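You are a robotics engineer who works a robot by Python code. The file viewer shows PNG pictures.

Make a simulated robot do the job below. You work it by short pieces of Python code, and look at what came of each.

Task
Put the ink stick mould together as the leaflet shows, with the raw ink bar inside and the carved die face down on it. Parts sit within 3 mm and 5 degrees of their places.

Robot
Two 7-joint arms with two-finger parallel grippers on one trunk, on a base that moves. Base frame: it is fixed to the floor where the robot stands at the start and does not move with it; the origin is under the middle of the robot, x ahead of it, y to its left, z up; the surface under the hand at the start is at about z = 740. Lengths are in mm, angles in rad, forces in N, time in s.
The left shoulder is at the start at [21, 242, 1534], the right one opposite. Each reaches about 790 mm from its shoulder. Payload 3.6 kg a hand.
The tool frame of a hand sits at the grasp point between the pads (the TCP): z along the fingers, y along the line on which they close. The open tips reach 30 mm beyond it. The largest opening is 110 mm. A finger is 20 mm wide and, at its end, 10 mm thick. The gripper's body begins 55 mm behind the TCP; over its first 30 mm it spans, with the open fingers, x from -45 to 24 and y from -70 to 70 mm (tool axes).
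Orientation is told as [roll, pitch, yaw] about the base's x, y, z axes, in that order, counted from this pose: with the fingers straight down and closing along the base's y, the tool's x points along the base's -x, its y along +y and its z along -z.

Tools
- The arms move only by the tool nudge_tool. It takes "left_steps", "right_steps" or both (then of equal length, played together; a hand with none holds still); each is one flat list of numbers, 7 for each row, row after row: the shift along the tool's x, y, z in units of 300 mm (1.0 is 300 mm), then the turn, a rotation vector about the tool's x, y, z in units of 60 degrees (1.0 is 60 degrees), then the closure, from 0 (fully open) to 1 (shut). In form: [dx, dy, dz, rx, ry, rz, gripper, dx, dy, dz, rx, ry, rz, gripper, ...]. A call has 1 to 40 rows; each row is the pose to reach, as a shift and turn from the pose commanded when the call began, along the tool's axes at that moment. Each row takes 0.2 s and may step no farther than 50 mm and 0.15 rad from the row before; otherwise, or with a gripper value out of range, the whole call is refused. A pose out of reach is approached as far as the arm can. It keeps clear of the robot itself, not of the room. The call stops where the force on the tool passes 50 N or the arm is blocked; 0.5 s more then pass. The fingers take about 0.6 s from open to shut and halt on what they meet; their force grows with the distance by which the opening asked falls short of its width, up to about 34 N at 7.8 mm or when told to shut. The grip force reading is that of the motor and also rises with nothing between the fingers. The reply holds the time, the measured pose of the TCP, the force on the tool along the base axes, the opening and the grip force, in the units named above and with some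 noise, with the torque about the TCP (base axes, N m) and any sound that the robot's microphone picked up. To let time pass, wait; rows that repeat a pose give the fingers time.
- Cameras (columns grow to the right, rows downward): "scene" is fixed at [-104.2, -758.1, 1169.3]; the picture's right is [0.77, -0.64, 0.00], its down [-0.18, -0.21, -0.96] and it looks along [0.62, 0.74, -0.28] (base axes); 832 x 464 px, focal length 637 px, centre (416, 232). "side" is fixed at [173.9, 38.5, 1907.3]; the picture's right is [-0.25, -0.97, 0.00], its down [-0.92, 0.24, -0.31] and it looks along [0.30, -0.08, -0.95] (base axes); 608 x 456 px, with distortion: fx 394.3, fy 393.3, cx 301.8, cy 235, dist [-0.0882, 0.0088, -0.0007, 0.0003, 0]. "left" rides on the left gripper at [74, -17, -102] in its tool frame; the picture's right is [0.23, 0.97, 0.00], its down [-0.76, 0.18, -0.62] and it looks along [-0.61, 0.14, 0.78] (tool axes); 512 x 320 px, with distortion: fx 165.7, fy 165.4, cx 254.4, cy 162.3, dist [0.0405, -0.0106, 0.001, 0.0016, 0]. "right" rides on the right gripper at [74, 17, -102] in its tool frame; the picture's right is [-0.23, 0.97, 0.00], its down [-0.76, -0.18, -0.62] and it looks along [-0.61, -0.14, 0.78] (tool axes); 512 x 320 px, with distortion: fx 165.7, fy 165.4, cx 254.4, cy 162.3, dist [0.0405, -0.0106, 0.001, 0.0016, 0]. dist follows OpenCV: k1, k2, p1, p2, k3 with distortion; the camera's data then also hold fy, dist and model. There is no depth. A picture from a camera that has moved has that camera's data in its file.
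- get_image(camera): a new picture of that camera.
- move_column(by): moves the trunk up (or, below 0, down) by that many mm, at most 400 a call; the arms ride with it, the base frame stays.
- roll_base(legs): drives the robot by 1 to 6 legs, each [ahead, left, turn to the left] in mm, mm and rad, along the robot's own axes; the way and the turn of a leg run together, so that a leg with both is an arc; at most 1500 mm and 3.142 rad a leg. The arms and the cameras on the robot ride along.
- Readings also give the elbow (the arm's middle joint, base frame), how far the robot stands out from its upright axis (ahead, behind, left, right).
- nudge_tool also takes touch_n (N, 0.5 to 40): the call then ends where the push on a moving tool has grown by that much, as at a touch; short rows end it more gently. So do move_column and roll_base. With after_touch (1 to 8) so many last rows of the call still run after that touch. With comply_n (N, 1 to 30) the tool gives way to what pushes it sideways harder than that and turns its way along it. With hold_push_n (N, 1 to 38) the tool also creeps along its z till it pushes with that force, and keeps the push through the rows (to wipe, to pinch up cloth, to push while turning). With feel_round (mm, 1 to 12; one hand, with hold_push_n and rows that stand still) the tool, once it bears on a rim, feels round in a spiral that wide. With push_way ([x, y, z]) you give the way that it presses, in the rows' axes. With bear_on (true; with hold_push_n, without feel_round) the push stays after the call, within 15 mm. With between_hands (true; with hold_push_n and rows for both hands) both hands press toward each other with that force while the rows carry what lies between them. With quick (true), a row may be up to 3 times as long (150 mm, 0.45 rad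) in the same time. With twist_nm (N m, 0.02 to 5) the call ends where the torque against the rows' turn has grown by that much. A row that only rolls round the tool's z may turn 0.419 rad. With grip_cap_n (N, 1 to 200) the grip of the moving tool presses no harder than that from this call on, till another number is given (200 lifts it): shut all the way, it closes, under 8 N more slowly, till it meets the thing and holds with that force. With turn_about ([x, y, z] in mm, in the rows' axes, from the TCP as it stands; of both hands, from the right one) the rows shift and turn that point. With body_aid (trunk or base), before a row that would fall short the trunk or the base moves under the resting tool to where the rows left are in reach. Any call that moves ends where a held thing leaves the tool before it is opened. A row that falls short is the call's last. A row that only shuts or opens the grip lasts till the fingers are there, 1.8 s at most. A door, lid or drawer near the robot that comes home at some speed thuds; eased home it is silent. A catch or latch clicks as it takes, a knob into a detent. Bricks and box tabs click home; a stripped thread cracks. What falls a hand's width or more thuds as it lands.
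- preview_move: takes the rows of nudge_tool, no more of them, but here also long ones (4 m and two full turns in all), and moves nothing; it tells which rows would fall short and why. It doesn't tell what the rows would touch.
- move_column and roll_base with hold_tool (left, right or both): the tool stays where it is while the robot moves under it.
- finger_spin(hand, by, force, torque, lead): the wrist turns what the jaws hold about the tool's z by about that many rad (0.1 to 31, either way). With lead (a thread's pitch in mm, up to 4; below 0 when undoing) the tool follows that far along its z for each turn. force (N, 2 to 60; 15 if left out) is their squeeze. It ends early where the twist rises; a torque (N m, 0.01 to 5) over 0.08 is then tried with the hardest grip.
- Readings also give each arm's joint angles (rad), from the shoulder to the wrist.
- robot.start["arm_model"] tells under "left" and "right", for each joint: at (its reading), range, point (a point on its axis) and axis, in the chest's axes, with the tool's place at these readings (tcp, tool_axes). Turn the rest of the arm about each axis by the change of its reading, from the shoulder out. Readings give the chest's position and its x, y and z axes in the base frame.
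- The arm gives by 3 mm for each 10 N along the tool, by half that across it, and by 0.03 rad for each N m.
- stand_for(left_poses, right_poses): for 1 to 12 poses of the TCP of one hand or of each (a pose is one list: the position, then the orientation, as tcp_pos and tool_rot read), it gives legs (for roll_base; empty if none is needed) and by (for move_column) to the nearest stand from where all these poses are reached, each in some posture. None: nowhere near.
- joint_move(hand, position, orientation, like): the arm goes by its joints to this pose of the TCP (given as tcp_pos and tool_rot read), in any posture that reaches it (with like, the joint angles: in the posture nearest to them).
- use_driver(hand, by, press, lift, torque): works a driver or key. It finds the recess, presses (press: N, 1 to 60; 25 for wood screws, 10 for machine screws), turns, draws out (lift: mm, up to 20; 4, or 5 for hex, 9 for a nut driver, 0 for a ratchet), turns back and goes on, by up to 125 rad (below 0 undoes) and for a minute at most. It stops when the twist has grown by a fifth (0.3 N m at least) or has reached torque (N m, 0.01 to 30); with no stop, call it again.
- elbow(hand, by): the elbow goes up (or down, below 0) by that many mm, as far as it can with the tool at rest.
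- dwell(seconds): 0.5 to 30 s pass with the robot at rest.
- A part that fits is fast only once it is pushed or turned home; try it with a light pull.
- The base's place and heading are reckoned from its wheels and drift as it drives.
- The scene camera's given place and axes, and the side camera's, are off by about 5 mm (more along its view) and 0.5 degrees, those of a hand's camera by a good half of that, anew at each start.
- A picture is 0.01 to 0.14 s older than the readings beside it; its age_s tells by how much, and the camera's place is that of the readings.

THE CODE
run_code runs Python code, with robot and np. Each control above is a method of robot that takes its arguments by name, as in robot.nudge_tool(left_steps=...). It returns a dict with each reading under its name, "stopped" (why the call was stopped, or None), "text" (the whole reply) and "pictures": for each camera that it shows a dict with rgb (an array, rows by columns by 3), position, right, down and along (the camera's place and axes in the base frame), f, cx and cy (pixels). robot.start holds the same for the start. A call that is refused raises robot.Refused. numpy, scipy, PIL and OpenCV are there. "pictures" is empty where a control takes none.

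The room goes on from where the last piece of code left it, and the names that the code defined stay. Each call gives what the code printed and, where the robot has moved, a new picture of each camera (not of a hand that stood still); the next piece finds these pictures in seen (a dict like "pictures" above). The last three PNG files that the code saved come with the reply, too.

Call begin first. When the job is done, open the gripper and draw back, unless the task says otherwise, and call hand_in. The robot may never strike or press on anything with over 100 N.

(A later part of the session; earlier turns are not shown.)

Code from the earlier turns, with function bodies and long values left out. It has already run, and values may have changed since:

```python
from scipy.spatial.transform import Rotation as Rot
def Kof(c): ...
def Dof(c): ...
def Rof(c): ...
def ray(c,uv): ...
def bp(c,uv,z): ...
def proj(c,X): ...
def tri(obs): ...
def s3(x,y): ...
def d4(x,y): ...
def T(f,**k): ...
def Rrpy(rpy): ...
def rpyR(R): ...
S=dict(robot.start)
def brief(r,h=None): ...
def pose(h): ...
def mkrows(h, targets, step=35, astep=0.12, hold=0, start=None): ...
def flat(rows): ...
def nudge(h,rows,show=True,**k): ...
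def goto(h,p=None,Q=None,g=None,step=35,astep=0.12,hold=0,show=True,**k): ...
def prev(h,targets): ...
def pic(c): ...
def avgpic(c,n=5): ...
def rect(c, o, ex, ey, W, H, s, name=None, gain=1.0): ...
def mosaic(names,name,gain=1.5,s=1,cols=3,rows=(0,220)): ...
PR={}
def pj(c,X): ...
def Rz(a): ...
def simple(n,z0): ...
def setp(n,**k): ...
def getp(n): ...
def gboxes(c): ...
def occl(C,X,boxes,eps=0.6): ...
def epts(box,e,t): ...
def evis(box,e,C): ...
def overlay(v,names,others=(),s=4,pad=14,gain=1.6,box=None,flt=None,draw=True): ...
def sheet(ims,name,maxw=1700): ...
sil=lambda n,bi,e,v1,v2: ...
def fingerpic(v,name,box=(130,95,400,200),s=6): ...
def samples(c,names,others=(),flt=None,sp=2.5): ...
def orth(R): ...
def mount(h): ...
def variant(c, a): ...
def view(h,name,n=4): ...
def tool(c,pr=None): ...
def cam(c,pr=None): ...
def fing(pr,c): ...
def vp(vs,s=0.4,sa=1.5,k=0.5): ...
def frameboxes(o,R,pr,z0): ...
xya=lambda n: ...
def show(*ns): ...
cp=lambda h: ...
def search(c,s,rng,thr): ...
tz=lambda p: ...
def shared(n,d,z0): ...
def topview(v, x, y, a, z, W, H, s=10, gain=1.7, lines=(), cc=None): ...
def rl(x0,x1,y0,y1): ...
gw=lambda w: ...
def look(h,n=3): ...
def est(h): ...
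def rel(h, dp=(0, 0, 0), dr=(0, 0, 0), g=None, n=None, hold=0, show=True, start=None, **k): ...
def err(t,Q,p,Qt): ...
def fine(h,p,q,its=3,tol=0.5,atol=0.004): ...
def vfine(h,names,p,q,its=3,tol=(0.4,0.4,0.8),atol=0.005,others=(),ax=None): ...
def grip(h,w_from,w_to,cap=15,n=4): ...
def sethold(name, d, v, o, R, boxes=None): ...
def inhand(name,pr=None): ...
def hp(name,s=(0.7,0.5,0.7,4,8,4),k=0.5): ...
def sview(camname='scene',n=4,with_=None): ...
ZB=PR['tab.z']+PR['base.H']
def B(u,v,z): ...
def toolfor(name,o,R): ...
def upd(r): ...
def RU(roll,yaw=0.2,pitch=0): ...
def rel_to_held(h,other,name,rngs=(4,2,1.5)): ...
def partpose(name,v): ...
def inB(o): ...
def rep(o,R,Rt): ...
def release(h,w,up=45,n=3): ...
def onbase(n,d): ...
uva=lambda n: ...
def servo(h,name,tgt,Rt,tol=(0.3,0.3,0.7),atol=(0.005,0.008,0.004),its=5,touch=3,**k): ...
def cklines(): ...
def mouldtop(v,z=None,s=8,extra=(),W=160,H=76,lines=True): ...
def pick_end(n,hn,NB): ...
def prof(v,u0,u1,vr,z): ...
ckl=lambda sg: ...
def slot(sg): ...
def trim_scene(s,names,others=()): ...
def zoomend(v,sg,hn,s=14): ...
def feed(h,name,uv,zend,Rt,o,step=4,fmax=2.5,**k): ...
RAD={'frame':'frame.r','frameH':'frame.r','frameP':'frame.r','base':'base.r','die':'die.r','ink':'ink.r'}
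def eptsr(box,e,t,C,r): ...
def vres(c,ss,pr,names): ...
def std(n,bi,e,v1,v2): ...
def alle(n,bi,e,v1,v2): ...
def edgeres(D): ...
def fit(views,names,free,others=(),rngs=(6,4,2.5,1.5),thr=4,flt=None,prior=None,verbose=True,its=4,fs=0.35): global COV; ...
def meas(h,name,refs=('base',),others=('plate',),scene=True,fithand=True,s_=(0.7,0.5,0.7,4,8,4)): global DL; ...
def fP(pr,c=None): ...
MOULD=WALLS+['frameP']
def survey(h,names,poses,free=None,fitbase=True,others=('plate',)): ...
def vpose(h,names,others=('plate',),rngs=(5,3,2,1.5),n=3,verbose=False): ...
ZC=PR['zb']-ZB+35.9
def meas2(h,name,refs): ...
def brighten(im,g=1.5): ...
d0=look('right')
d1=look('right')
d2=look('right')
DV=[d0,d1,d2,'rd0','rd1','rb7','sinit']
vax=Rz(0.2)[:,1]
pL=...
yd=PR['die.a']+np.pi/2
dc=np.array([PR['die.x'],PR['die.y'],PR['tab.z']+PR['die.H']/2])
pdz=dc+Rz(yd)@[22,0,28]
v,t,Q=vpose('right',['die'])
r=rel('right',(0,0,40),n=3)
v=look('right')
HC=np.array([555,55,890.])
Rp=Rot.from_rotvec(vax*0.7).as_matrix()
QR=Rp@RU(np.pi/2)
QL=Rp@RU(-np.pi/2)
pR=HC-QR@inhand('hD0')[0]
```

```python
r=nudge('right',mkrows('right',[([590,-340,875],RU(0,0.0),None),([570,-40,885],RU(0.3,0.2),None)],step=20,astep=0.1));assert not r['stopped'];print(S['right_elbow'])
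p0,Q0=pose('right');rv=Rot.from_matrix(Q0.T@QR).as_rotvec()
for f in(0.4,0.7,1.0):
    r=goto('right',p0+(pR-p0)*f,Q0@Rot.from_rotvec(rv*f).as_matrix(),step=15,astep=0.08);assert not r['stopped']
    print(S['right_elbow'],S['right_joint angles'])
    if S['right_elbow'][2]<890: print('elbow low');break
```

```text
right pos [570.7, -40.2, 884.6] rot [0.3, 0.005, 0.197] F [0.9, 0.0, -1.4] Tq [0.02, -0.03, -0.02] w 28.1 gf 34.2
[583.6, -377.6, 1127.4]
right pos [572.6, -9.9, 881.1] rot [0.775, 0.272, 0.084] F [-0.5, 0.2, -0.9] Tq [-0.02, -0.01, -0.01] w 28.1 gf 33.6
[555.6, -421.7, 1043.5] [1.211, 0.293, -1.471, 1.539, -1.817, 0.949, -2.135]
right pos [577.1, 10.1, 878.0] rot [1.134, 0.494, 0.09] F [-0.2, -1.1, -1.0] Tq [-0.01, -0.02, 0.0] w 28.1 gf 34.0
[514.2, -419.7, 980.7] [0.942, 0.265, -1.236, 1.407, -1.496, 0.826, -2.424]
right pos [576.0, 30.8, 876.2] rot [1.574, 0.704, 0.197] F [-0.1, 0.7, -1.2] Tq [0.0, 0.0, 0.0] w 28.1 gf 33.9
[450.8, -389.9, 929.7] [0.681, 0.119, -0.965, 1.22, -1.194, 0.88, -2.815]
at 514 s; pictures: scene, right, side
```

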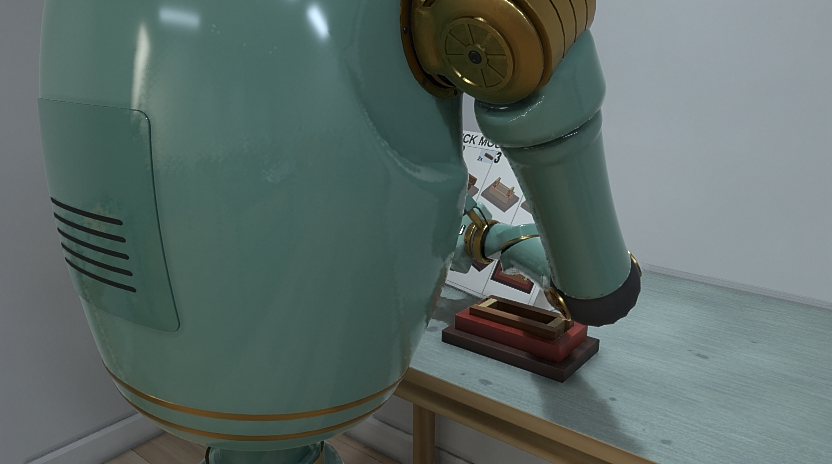

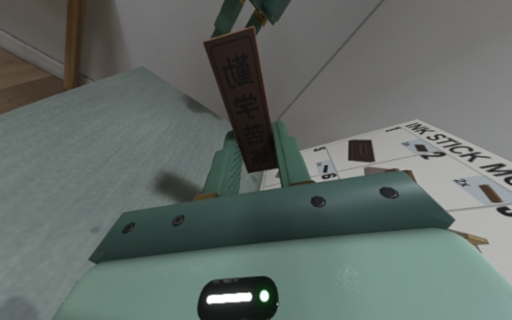

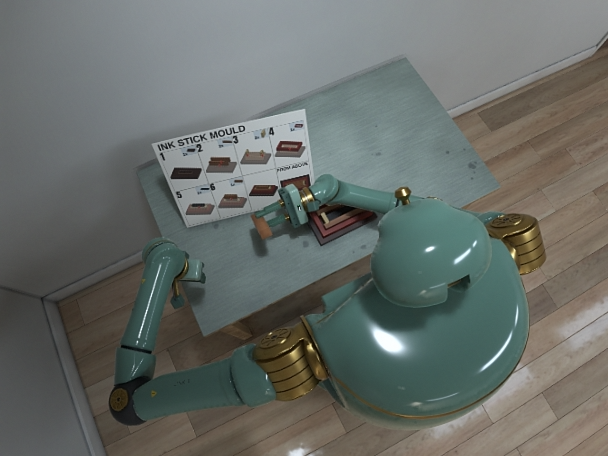

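```python
vr=look('right');oc,Rc=partpose('hD0',vr);print(oc)
# left tool: x as the right tool's x (die's -y), z along the die's +z (towards the carved face)
QL=np.array([-Rc[:,1],np.cross(Rc[:,2],-Rc[:,1]),Rc[:,2]]).T;print(QL,np.linalg.det(QL))
pL=oc-QL@[0,0,35.4]
r=prev('left',[(pL-QL[:,2]*70,QL),(pL,QL)])
if 'every row' in r['text']:
    p0,Q0=pose('left');rv=Rot.from_matrix(Q0.T@QL).as_rotvec();p1=pL-QL[:,2]*70
    for f in(0.5,0.8,1.0):
        r=goto('left',p0+(p1-p0)*f,Q0@Rot.from_rotvec(rv*f).as_matrix(),gw(46),step=20,astep=0.1);assert not r['stopped']
        print(S['left_elbow'],S['left_joint angles'])
        if S['left_elbow'][2]<860: print('elbow low');break
    v,vo,oc,Rc,t,Q=rel_to_held('left','right','hD0',rngs=(5,3,2,1.5));print(Q.T@Rc)
    sheet([overlay(v,['hD0','fing'],s=5,flt=alle)],'a.png')
```

```text
[554.217  54.267 890.815]
[[-0.75  -0.634  0.189]
 [-0.139 -0.128 -0.982]
 [ 0.647 -0.762  0.007]] 0.9999999999999991
8 rows: every row is in reach
left pos [498.8, 213.6, 893.8] rot [-0.789, 0.255, 0.085] F [0.6, 0.0, -1.3] Tq [-0.02, 0.0, 0.0] w 45.4 gf 0.1
[233.7, 344.4, 1064.5] [0.723, 1.084, -0.73, 1.513, 2.601, -1.906, 0.822]
left pos [519.9, 182.2, 891.9] rot [-1.242, 0.516, 0.19] F [-1.0, 0.3, 0.0] Tq [-0.02, 0.0, 0.0] w 45.4 gf 0.0
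[238.7, 302.8, 998.7] [0.518, 0.855, -0.436, 1.302, 2.866, -2.012, 1.054]
left pos [534.0, 161.1, 890.3] rot [-1.586, 0.707, 0.186] F [0.3, -0.1, 0.6] Tq [-0.01, 0.0, 0.01] w 45.4 gf 0.0
[230.3, 238.9, 944.7] [0.358, 0.572, -0.068, 1.243, 2.861, -2.094, 1.326]
resid {'v331': (86, 0.31)}
 part in left tool: [  0.156   0.979 108.559]
[[-0.003 -1.     0.002]
 [ 1.    -0.003  0.005]
 [-0.005  0.002  1.   ]]
at 521 s; pictures: scene, left, side, a.png
```

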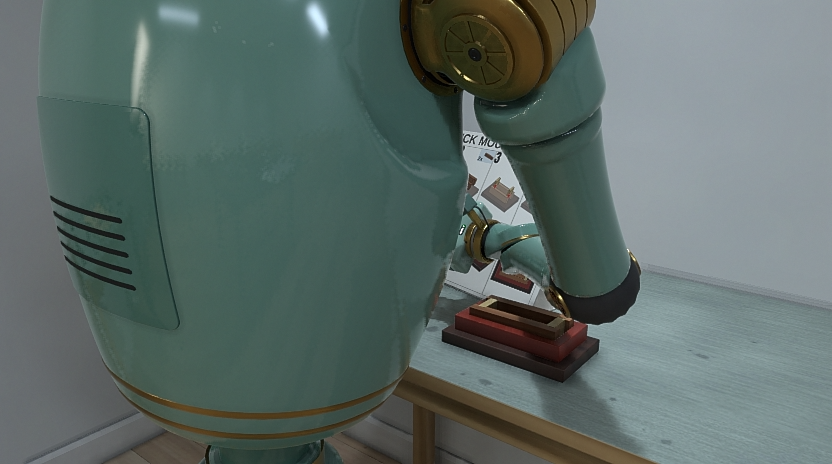

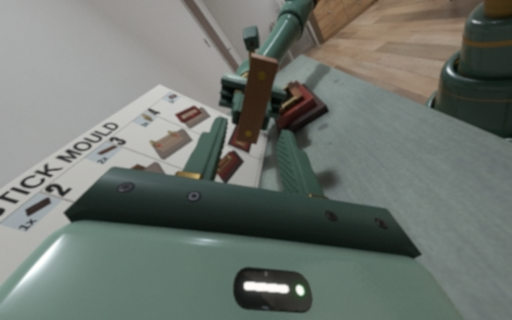

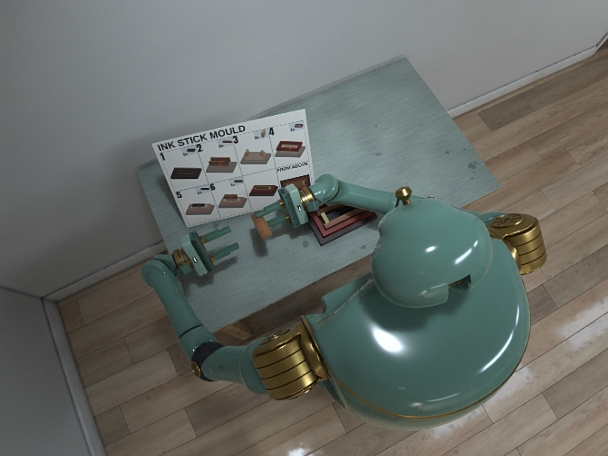

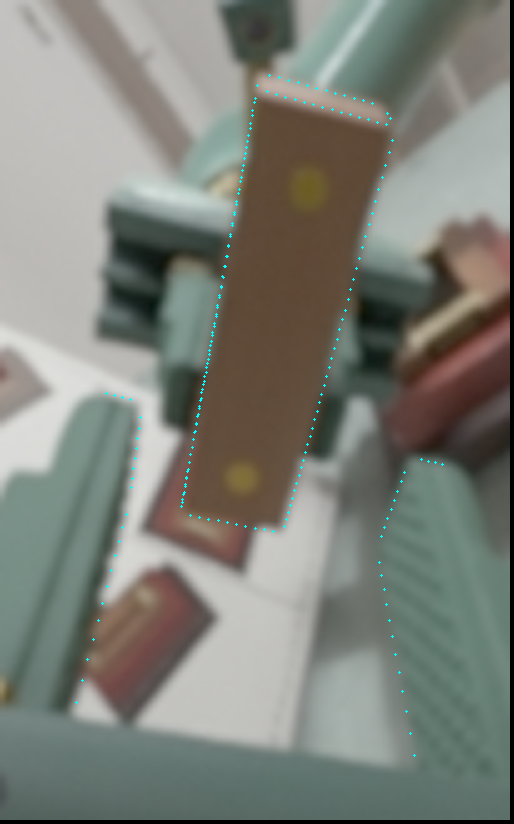

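```python
rel('left',oc-Q@[0,0,55]-t,n=5,touch_n=5);print(S['left_elbow'],S['left_joint angles'])
v,vo,oc,Rc,t,Q=rel_to_held('left','right','hD0',rngs=(5,3,2,1.5))
rel('left',oc-Q@[0,0,37]-t,n=3,touch_n=5)
for i in range(6):
    v,vo,oc,Rc,t,Q=rel_to_held('left','right','hD0',rngs=(5,3,2,1.5))
    e=Q.T@(oc-t)-[0,0,35.4];dr=Rot.from_matrix(np.array([-Rc[:,1],np.cross(Rc[:,2],-Rc[:,1]),Rc[:,2]]).T@Q.T).as_rotvec();print('  dr',dr*1000)
    if abs(e[1])<0.5 and abs(e[0])<1.2 and abs(e[2])<0.6: break
    if i<5: rel('left',Q@e*0.85,show=False)
print(S['left_elbow'],S['left_joint angles'],S['left_mean force'])
sheet([overlay(v,['hD0','fing'],s=4,flt=alle),overlay(vo,['hD0'],s=4,flt=alle,box=(160,0,350,200))],'a.png')
```

```text
left pos [544.0, 105.0, 889.2] rot [-1.583, 0.707, 0.187] F [0.2, 0.3, -0.2] Tq [-0.01, -0.04, 0.01] w 45.4 gf 0.1
[227.5, 214.6, 922.5] [0.321, 0.483, -0.084, 1.375, 2.704, -1.946, 1.307]
resid {'v333': (98, 0.35)}
 part in left tool: [ 0.341  0.323 52.98 ]
left pos [546.7, 88.8, 889.9] rot [-1.584, 0.706, 0.184] F [0.6, 0.1, 0.5] Tq [-0.01, 0.01, 0.01] w 45.4 gf 0.1
resid {'v335': (92, 0.3)}
 part in left tool: [ 0.409 -0.277 37.151]
  dr [ 3.174 -2.696 -5.747]
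resid {'v337': (91, 0.3)}
 part in left tool: [-0.163 -0.441 36.74 ]
  dr [ 4.126 -2.361 -4.881]
resid {'v339': (96, 0.37)}
 part in left tool: [ 0.284  0.447 34.263]
  dr [ 4.711 -1.706 -4.867]
resid {'v341': (90, 0.37)}
 part in left tool: [-0.676 -0.162 35.495]
  dr [ 3.86  -2.625 -6.683]
[227.5, 203.2, 917.1] [0.309, 0.447, -0.077, 1.419, 2.651, -1.915, 1.318] [-0.01, -0.16, 0.03]
at 531 s; pictures: scene, left, side, a.png
```

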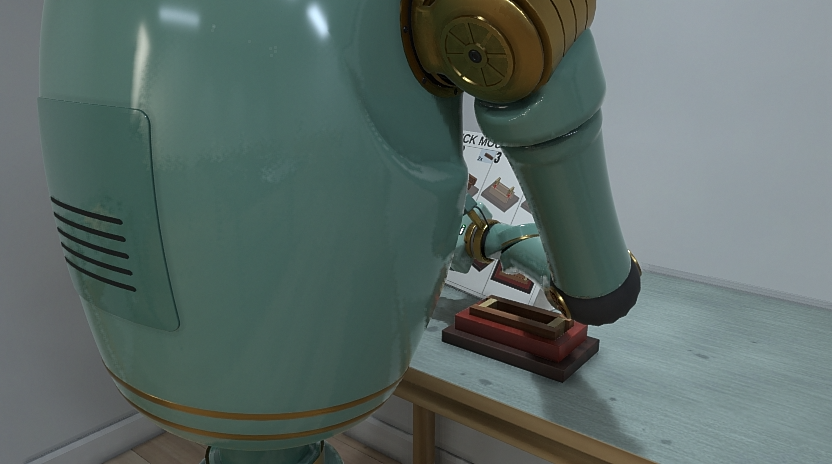

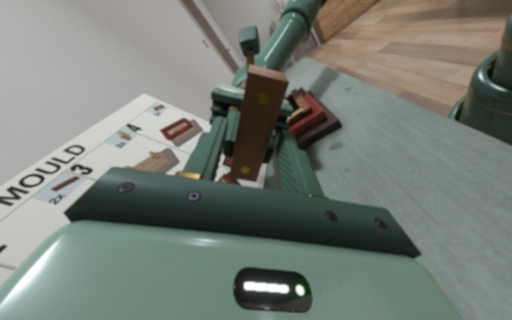

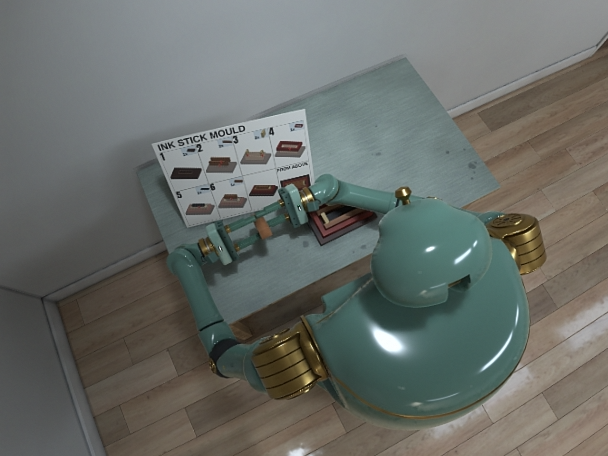

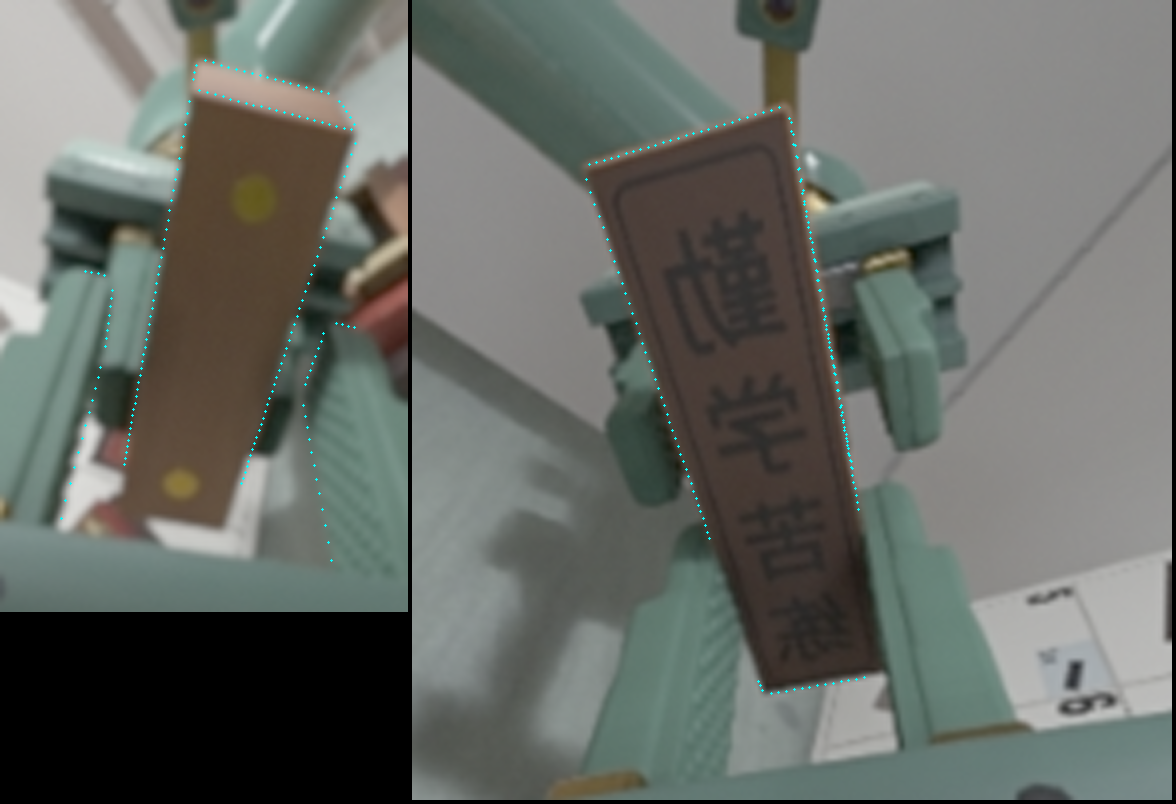

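```python
sethold('hD','die',v,oc,Rc);RAD['hD']='die.r'
r=grip('left',42,32,cap=200); brief(r,'right')
assert 26<r['left_gripper_width']<30 and r['left_gripper_force']>25
r=nudge('right',[[0,0,0,0,0,0,gw(48)]]*4); brief(r,'left')
assert 26<r['left_gripper_width']<30
p,Q=pose('left');r=rel('left',-Q[:,2]*45,n=4)
v=look('left');print(inhand('hD'));fit([v],['hD'],[],rngs=(3,1.5),thr=4,flt=std,prior=hp('hD'));show('hD');print(inhand('hD'))
rel('right',(0,0,70),n=3)
r=nudge('right',mkrows('right',[([580,-80,960],RU(0.6),None),([620,-300,940],RU(0.1),None),([640,-480,910],RU(0),0.0)]))
sheet([overlay(v,['hD','fing'],s=5,flt=alle)],'a.png')
```

```text
left pos [545.6, 87.4, 890.5] rot [-1.587, 0.708, 0.185] F [0.0, -1.1, 0.4] Tq [-0.01, -0.01, -0.01] w 28.0 gf 33.9
right pos [576.0, 31.0, 876.0] rot [1.571, 0.703, 0.195] F [0.3, 1.6, -2.0] Tq [-0.04, 0.02, 0.01] w 28.1 gf 33.9
right pos [576.2, 30.6, 875.9] rot [1.578, 0.711, 0.201] F [-0.2, 0.5, 0.4] Tq [-0.01, 0.03, 0.03] w 48.3 gf 0.0
left pos [545.8, 87.5, 892.6] rot [-1.585, 0.709, 0.187] F [-0.5, 0.0, -0.1] Tq [0.02, -0.02, -0.01] w 28.0 gf 34.1
left pos [536.8, 132.6, 890.8] rot [-1.585, 0.709, 0.185] F [1.1, 0.6, -0.2] Tq [0.02, 0.02, -0.01] w 28.0 gf 34.7
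(array([-0.676, -0.162, 35.495]), array([[-0.003, -1.   ,  0.003],
       [ 1.   , -0.003,  0.007],
       [-0.007,  0.003,  1.   ]]))
resid {'v342': (56, 0.19)}
hD {'x': (0.0797, 0.129), 'y': (0.016, 0.156), 'z': (0.4194, 0.578), 'rx': (-1.4169, 3.669), 'ry': (1.2519, 6.482), 'rz': (1.4388, 2.914)}
(array([-0.596, -0.146, 35.914]), array([[-0.005, -1.   ,  0.004],
       [ 1.   , -0.005,  0.008],
       [-0.008,  0.004,  1.   ]]))
right pos [575.0, 30.2, 949.5] rot [1.577, 0.709, 0.2] F [-0.4, 0.0, 0.6] Tq [0.01, -0.01, 0.01] w 48.3 gf 0.1
right pos [643.2, -480.2, 906.9] rot [0.003, -0.002, 0.203] F [0.1, 0.0, -0.9] Tq [0.01, -0.01, 0.03] w 109.8 gf 0.0
at 542 s; pictures: scene, right, left, side, a.png
```

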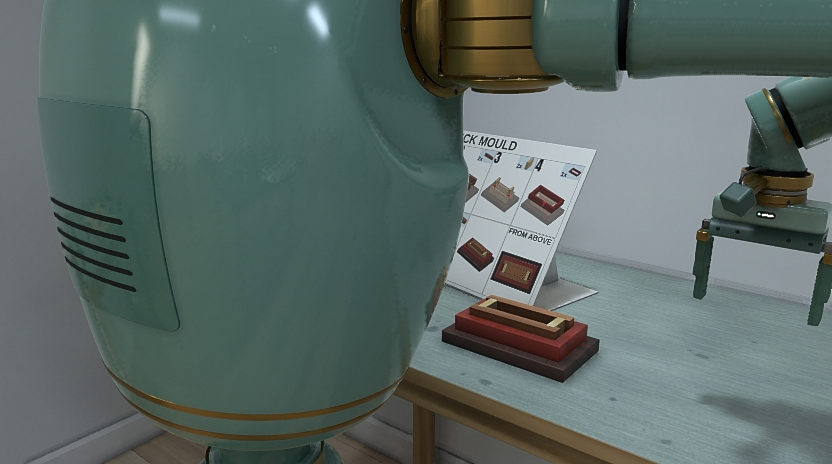

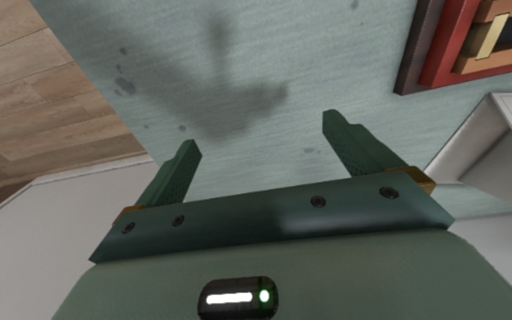

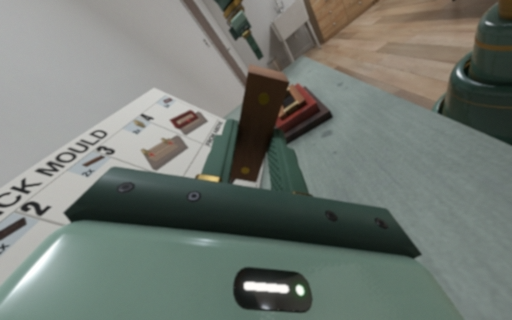

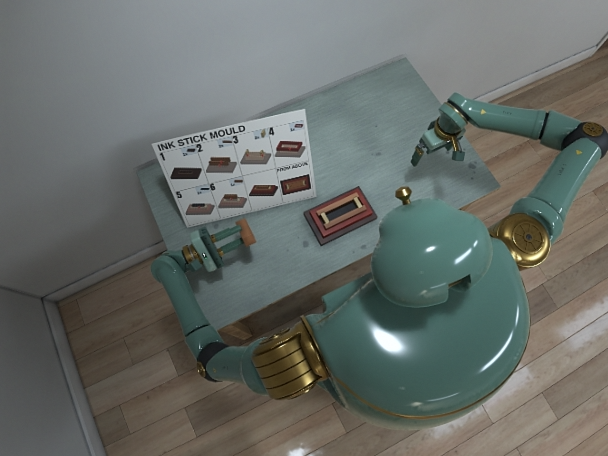

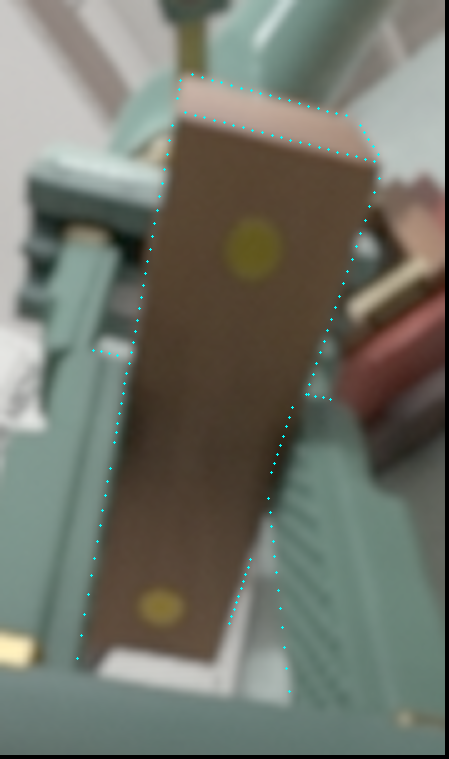

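```python
RB_=Rz(PR['base.a']);RD=RB_@np.diag([1.,-1,-1]);HD2=PR['die.H']/2
tp,tQ=toolfor('hD',B(0.3,-0.3,ZC+HD2+20),RD);print(tp,rpyR(tQ))
r=prev('left',[([525,90,865],RU(0,0.0)),([520,20,862],tQ),(tp,tQ)]);assert 'every row' in r['text']
r=nudge('left',mkrows('left',[([525,90,865],RU(0,0.0),None),([520,20,862],tQ,None)],step=20,astep=0.1));assert not r['stopped']
v=look('left');fit([v],['hD'],[],rngs=(2,1.5),thr=4,flt=std,prior=hp('hD'));show('hD');vD0=v
tp,tQ=toolfor('hD',B(0.3,-0.3,ZC+HD2+20),RD)
r=goto('left',tp,tQ,step=18);assert not r['stopped']
K=dict(refs=['base']+MOULD,others=('plate','pI'),s_=(0.7,0.3,0.6,4,6,4))
vs,o,R=meas('left','hD',**K);rep(o,R,RD);show('hD');edgeres(DL)
sheet([overlay(vD0,['hD'],s=4,flt=alle),overlay(vs[0],['hD','base']+MOULD,others=['plate'],s=4,flt=alle),overlay(vs[1],['hD','base']+MOULD,s=5,flt=alle)],'b.png',maxw=2000)
```

```text
[ 574.181 -189.994  866.559] [-0.008 -0.004 -1.356]
14 rows: every row is in reach
left pos [522.5, 19.2, 861.6] rot [-0.011, -0.001, -1.363] F [-0.1, -0.5, 0.8] Tq [0.02, -0.02, 0.04] w 28.0 gf 33.6
resid {'v343': (57, 0.11)}
hD {'x': (-0.0912, 0.131), 'y': (0.1441, 0.138), 'z': (0.3385, 0.547), 'rx': (-1.0994, 3.614), 'ry': (0.9443, 6.622), 'rz': (-1.0651, 2.913)}
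left pos [573.4, -190.2, 867.1] rot [-0.006, -0.004, -1.36] F [0.0, 1.0, -0.7] Tq [0.01, 0.0, 0.0] w 28.0 gf 33.7
  at [ 0.355 -0.872 70.88 ] tilt/yaw mrad [-3.781 -0.965 -5.145]
hD {'x': (0.1939, 0.098), 'y': (0.0933, 0.12), 'z': (0.0697, 0.298), 'rx': (-0.936, 3.697), 'ry': (-2.1559, 4.035), 'rz': (2.2676, 2.511)}
v344 [('ase0', '011', 6, -0.04), ('ase0', '101', 51, 0.01), ('ase0', '111', 45, 0.17), ('pA0', '010', 6, -0.18), ('pA0', '101', 28, 0.35), ('pA0', '110', 24, 0.41), ('pB0', '010', 4, 0.27), ('pB0', '111', 26, -0.24), ('pB0', '211', 3, 0.16), ('pE10', '001', 6, 0.33), ('pE10', '011', 6, -0.04), ('pE10', '100', 9, 0.08), ('pE10', '111', 13, -1.3), ('meP0', '101', 38, -0.38), ('meP1', '111', 36, -0.59), ('meP3', '001', 32, -0.48), ('meP3', '011', 28, 0.65), ('hD0', '001', 14, 0.11), ('hD0', '100', 15, -1.09), ('hD0', '110', 9, -0.18), ('hD0', '200', 3, 0.06), ('hD0', '210', 4, -0.11)]
s345 [('ase0', '000', 19, -0.11), ('ase0', '011', 5, -0.39), ('ase0', '100', 51, 0.06), ('ase0', '111', 4, 0.16), ('ase0', '201', 4, -0.27), ('ase0', '210', 4, -0.14), ('pA0', '111', 35, 0.07), ('pA0', '201', 3, 0.26), ('pB0', '111', 10, 0.22), ('pB0', '210', 3, 0.3), ('pE10', '101', 5, -0.02), ('pE20', '101', 5, 0.52), ('meP0', '100', 43, 0.02), ('meP0', '111', 42, -0.25), ('meP0', '201', 5, -0.17), ('meP1', '111', 5, 0.0), ('meP1', '210', 5, 0.12), ('meP2', '000', 14, 0.2), ('meP2', '011', 12, 0.41), ('meP3', '011', 11, 0.01), ('hD0', '000', 4, -0.01), ('hD0', '011', 4, -0.19), ('hD0', '101', 22, 0.07), ('hD0', '110', 20, 0.14), ('hD0', '200', 7, 0.32), ('hD0', '211', 7, 0.43)]
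at 553 s; pictures: scene, left, side, b.png
```

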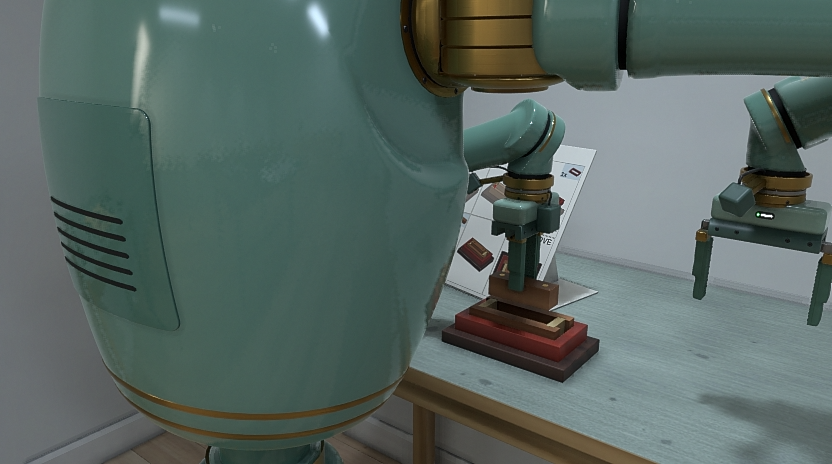

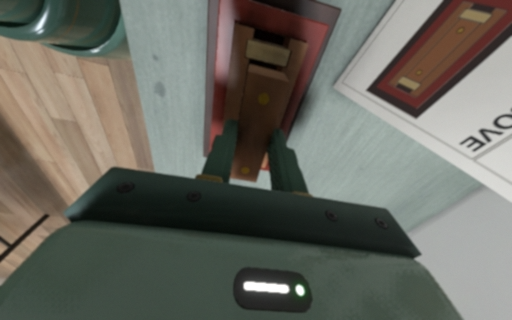

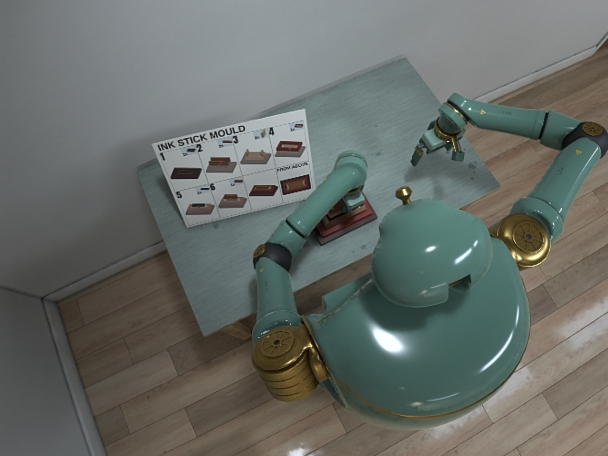

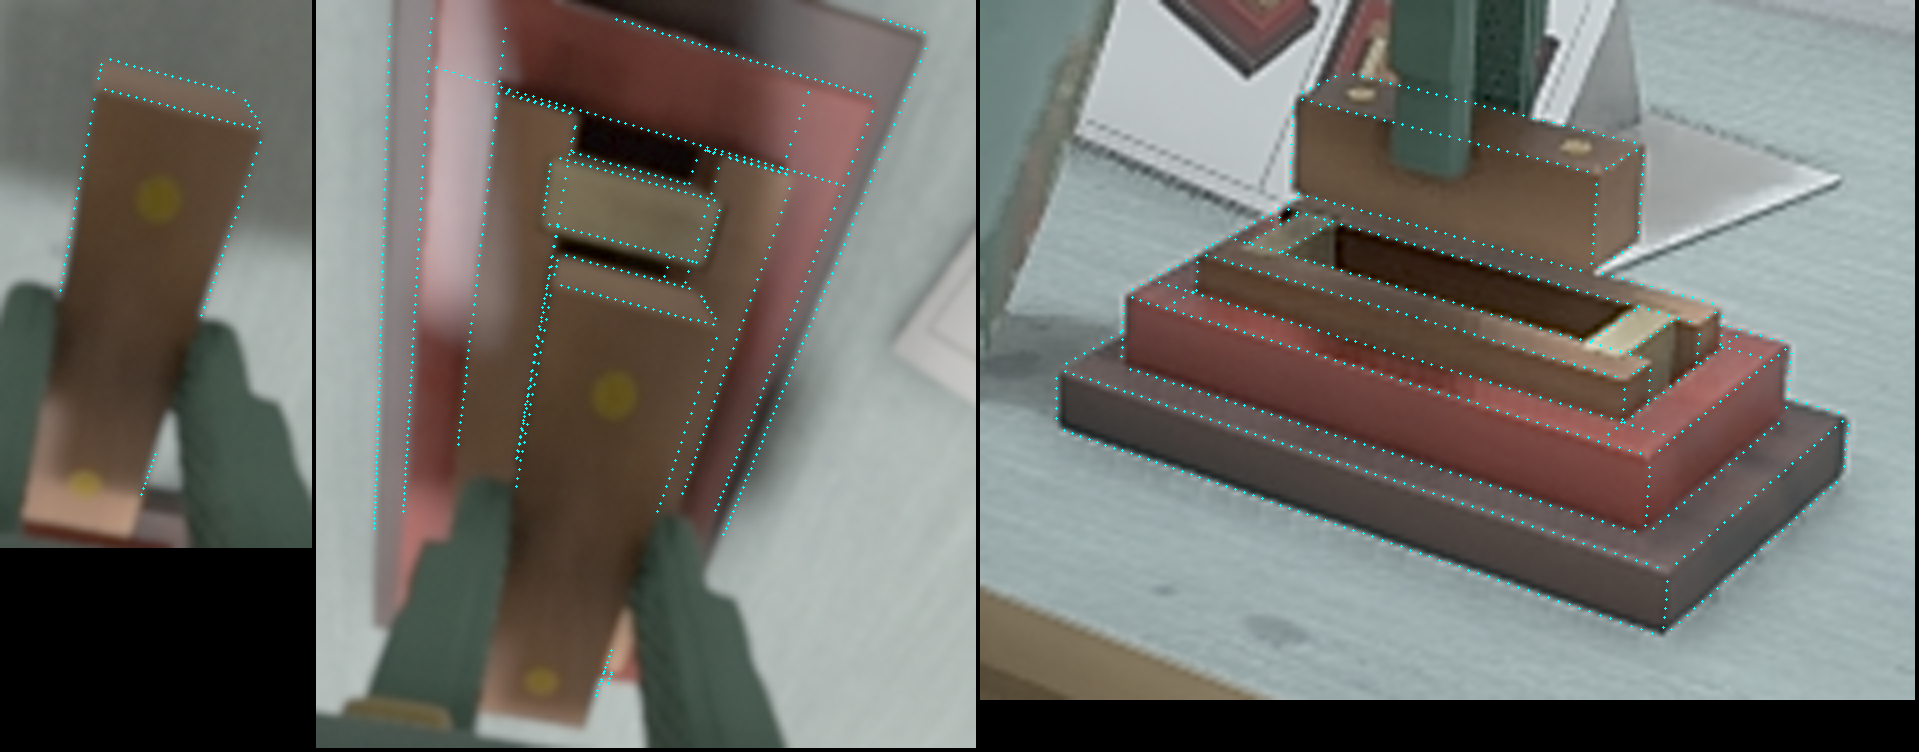

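```python
for k,a in zip(('x','y','z','rx','ry','rz'),(0.05,0.12,0.2,-1,-1,0.7)): PR['hD.'+k]=a
def meas3(h,name,refs,others=('plate','pI')):
    v=look(h);s=sview(with_=v)
    pri={**vp([v],1.5,2.5),**{f'scene.c{j}':(PR[f'scene.c{j}'],1.0) for j in(3,4)}}
    fl=lambda n,bi,e,v1,v2: std(n,bi,e,v1,v2)
    fit([v,s],list(refs)+[name],[],others=others,rngs=(4,3,2,1.5),thr=3.5,flt=fl,prior=pri,verbose=False,its=3)
    return [v,s],*partpose(name,v)
_meas=meas
meas=lambda h,name,**k: meas3(h,name,['base']+MOULD)
CU,CV=0.25,-0.35;ZD=ZC+HD2
vs,o,R=servo('left','hD',(CU,CV,ZD+5),RD,its=1,atol=(0.006,0.008,0.004))
vs,o,R=servo('left','hD',(CU,CV,ZD+1.6),RD,tol=(0.3,0.35,0.7),atol=(0.007,0.009,0.0045),its=8,touch=None)
print(ZD,S['left_mean force'])
sheet([overlay(vs[0],['hD','base']+MOULD,others=['plate'],s=4,flt=alle),overlay(vs[1],['hD','base']+MOULD,s=5,flt=alle)],'b.png',maxw=2000)
```

```text
at [ 0.388 -0.945 70.867] tilt/yaw mrad [-3.129 -0.862 -3.599]
  at [-0.238  0.446 55.352] tilt/yaw mrad [-2.352 -1.378 -4.365]
  at [-0.228  0.436 55.353] tilt/yaw mrad [-2.366 -1.266 -4.212]
  at [ 0.426  0.149 51.66 ] tilt/yaw mrad [-2.691 -1.281 -4.216]
  at [ 0.971  0.013 52.073] tilt/yaw mrad [-3.52  -1.761 -3.429]
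  at [ 1.388 -0.219 52.486] tilt/yaw mrad [-3.781 -1.586 -3.711]
  at [-0.554 -0.92  52.929] tilt/yaw mrad [-2.896 -1.424 -4.365]
  at [ 0.124  0.311 53.269] tilt/yaw mrad [-3.277 -0.88   5.118]
  at [-0.253 -0.579 52.622] tilt/yaw mrad [-3.01  -0.302  5.267]
  at [ 0.15  -0.813 51.948] tilt/yaw mrad [-2.545  0.313  5.527]
  at [ 0.657 -0.32  52.739] tilt/yaw mrad [ 1.231 -8.145 -3.453]
50.90577394338766 [-0.18, 0.13, -0.21]
at 563 s; pictures: scene, left, side, b.png
```

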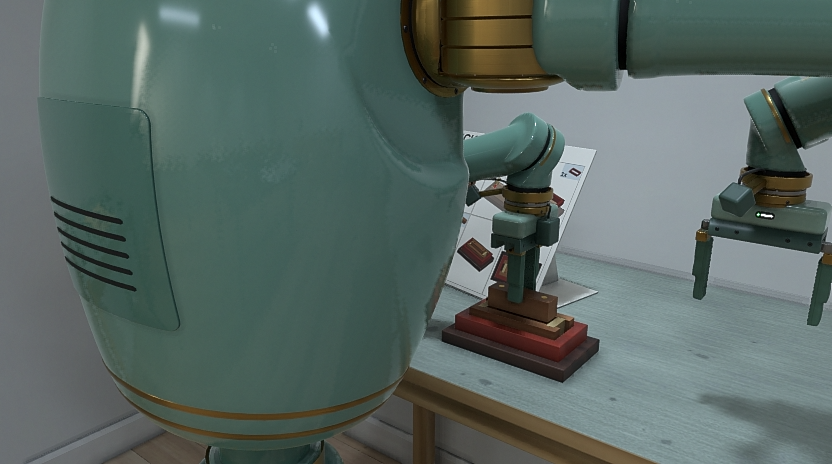

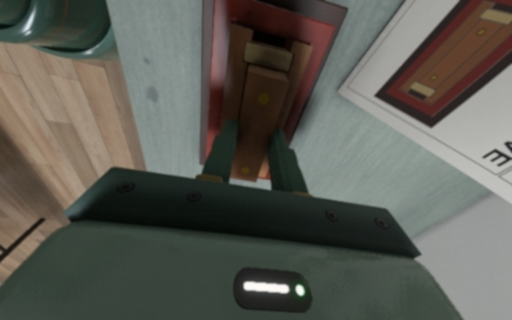

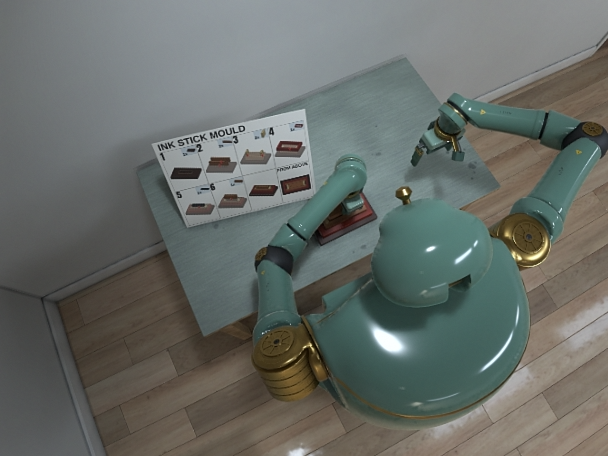

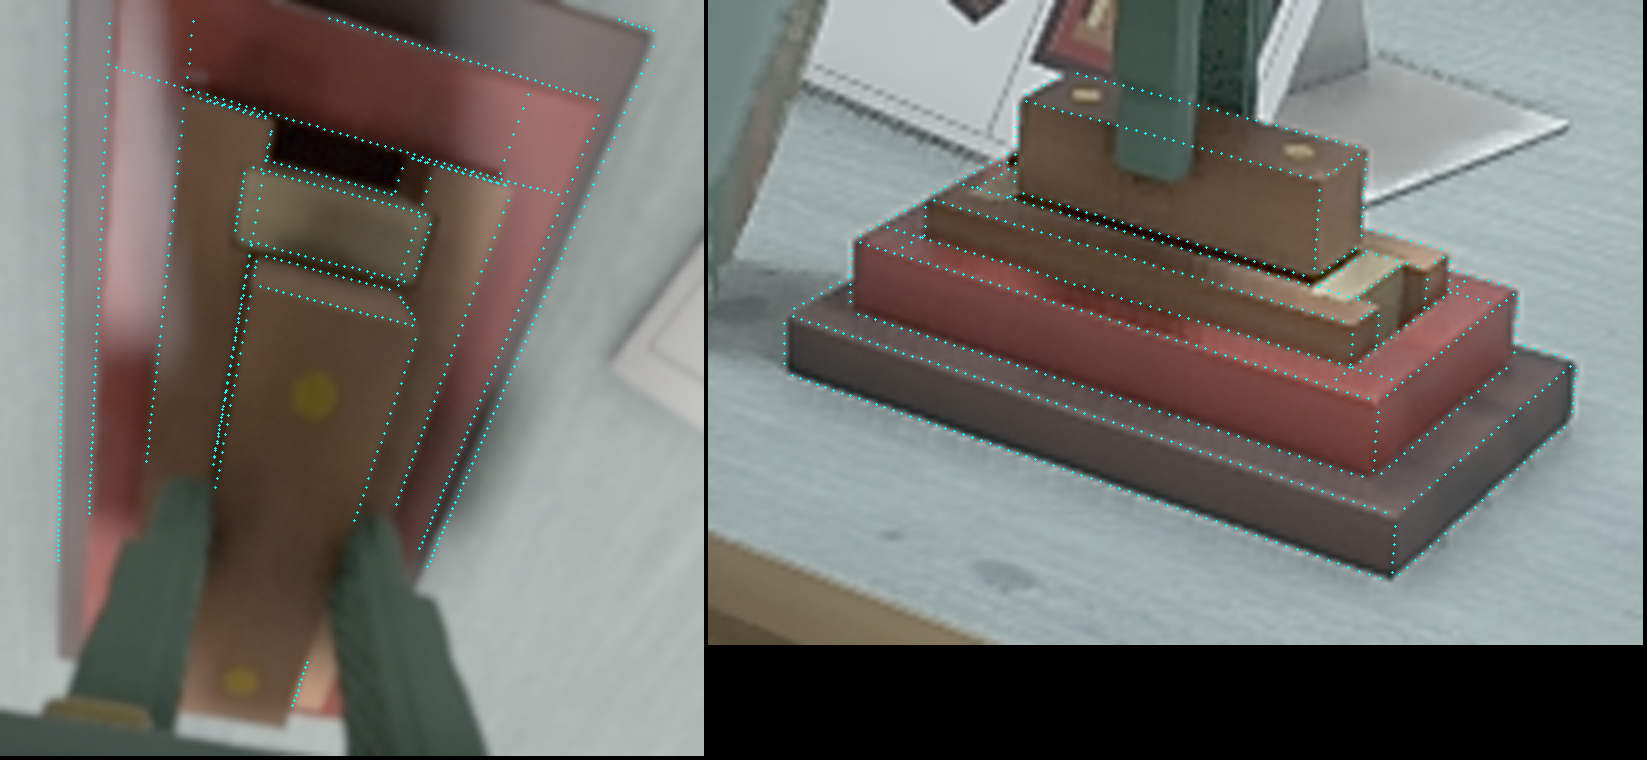

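```python
r=rel('left',RB_@[-0.4,0,-4.2],n=4)
vs,o,R=meas('left','hD');rep(o,R,RD);F=np.array(S['left_mean force']);print(F,'depth',ZD-inB(o)[2])
ZDB=PR['zb']-ZB+18+HD2
if np.linalg.norm(F)<1.6 and ZD-inB(o)[2]>1.2:
    vs,o,R=feed('left','hD',(CU,CV),ZDB+0.1,RD,o,step=3.5,fmax=2.5)
rep(o,R,RD);print(ZDB)
sheet([overlay(vs[0],['hD','base']+MOULD,others=['plate'],s=4,flt=alle),overlay(vs[1],['hD','base']+MOULD,s=5,flt=alle)],'b.png',maxw=2000)
```

```text
left pos [573.4, -191.7, 845.8] rot [0.0, 0.001, -1.36] F [-0.1, 0.7, 0.0] Tq [0.01, 0.01, 0.01] w 28.0 gf 34.2
  at [-0.108 -0.269 50.034] tilt/yaw mrad [ 2.113 -8.238 -3.829]
[-0.16  0.07 -0.18] depth 0.8718701631840986
  at [-0.108 -0.269 50.034] tilt/yaw mrad [ 2.113 -8.238 -3.829]
33.00577394338766
at 565 s; pictures: scene, side, b.png
```

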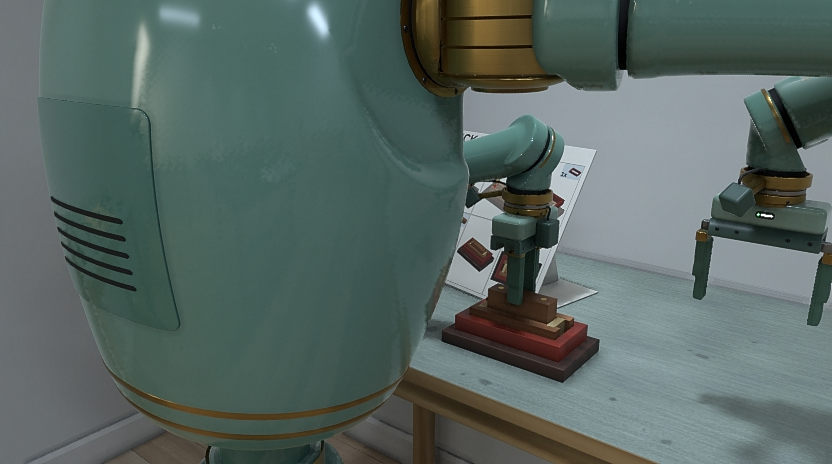

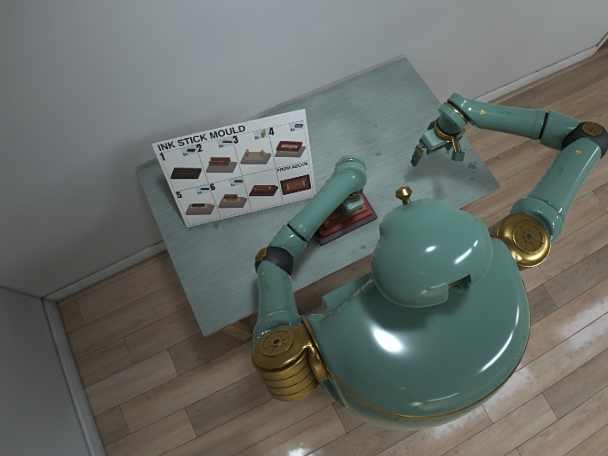

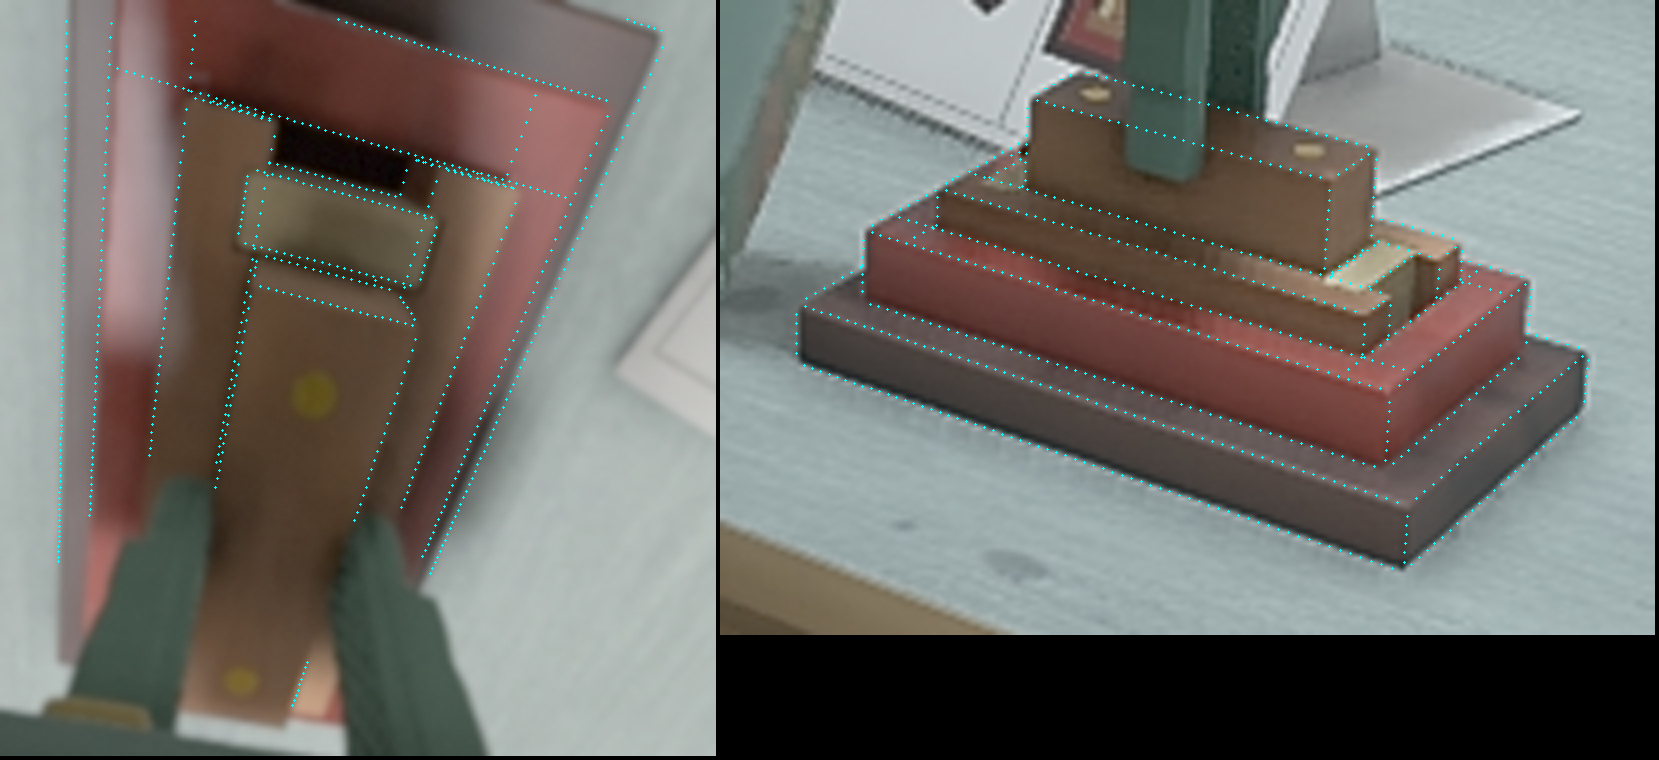

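```python
print(inB(o), ZD, ZDB, CU, CV)
print(S['left'] if 'left' in S else list(S.keys()))
```

```text
[-0.108 -0.269 50.034] 50.90577394338766 33.00577394338766 0.25 -0.35
['stopped', 'text', 'time', 'left_tcp_pos', 'left_tool_rot', 'left_contact_force', 'left_torque', 'left_gripper_width', 'left_gripper_force', 'left_joint angles', 'left_elbow', 'right_tcp_pos', 'right_tool_rot', 'right_contact_force', 'right_torque', 'right_gripper_width', 'right_gripper_force', 'right_joint angles', 'right_elbow', 'trunk travel left (down, up)', 'robot x, y, heading', 'stands out', 'chest position', 'chest axes', 'pictures', 'arm_model', "right joints allow a turn about the tool's z of", 'right hand out of reach, approached as far as the arm can', 'left_mean force', 'right_mean force', "left joints allow a turn about the tool's z of", 'stopped in row 9 (left hand)', 'stopped in row 6 (left hand)', 'stopped in row 4 (left hand)']
at 565 s; pictures: none, as the robot has not moved
```

```python
vs,o,R=feed('left','hD',(CU,CV),ZDB+0.1,RD,o,step=3.5,fmax=2.5)
rep(o,R,RD)
print(S['left_tcp_pos'],S['left_gripper_width'],S['left_mean force'])
```

```text
[-0.463  0.758 45.152] F [-0.16 -0.11  0.29]
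[-0.639 -0.339 41.531] F [ 0.18  0.13 -0.11]
[ 0.452 -0.91  37.692] F [ 0.03  0.13 -0.02]
[ 0.931 -0.602 35.147] F [ 0.24 -0.26  0.15]
[ 0.991 -0.587 34.999] F [-0.77  0.66  3.62]
force
  at [ 0.991 -0.587 34.999] tilt/yaw mrad [-0.933 -5.965 -0.766]
[573.8, -190.9, 830.6] 28.0 [-0.77, 0.66, 3.62]
at 572 s; pictures: scene, left, side
```

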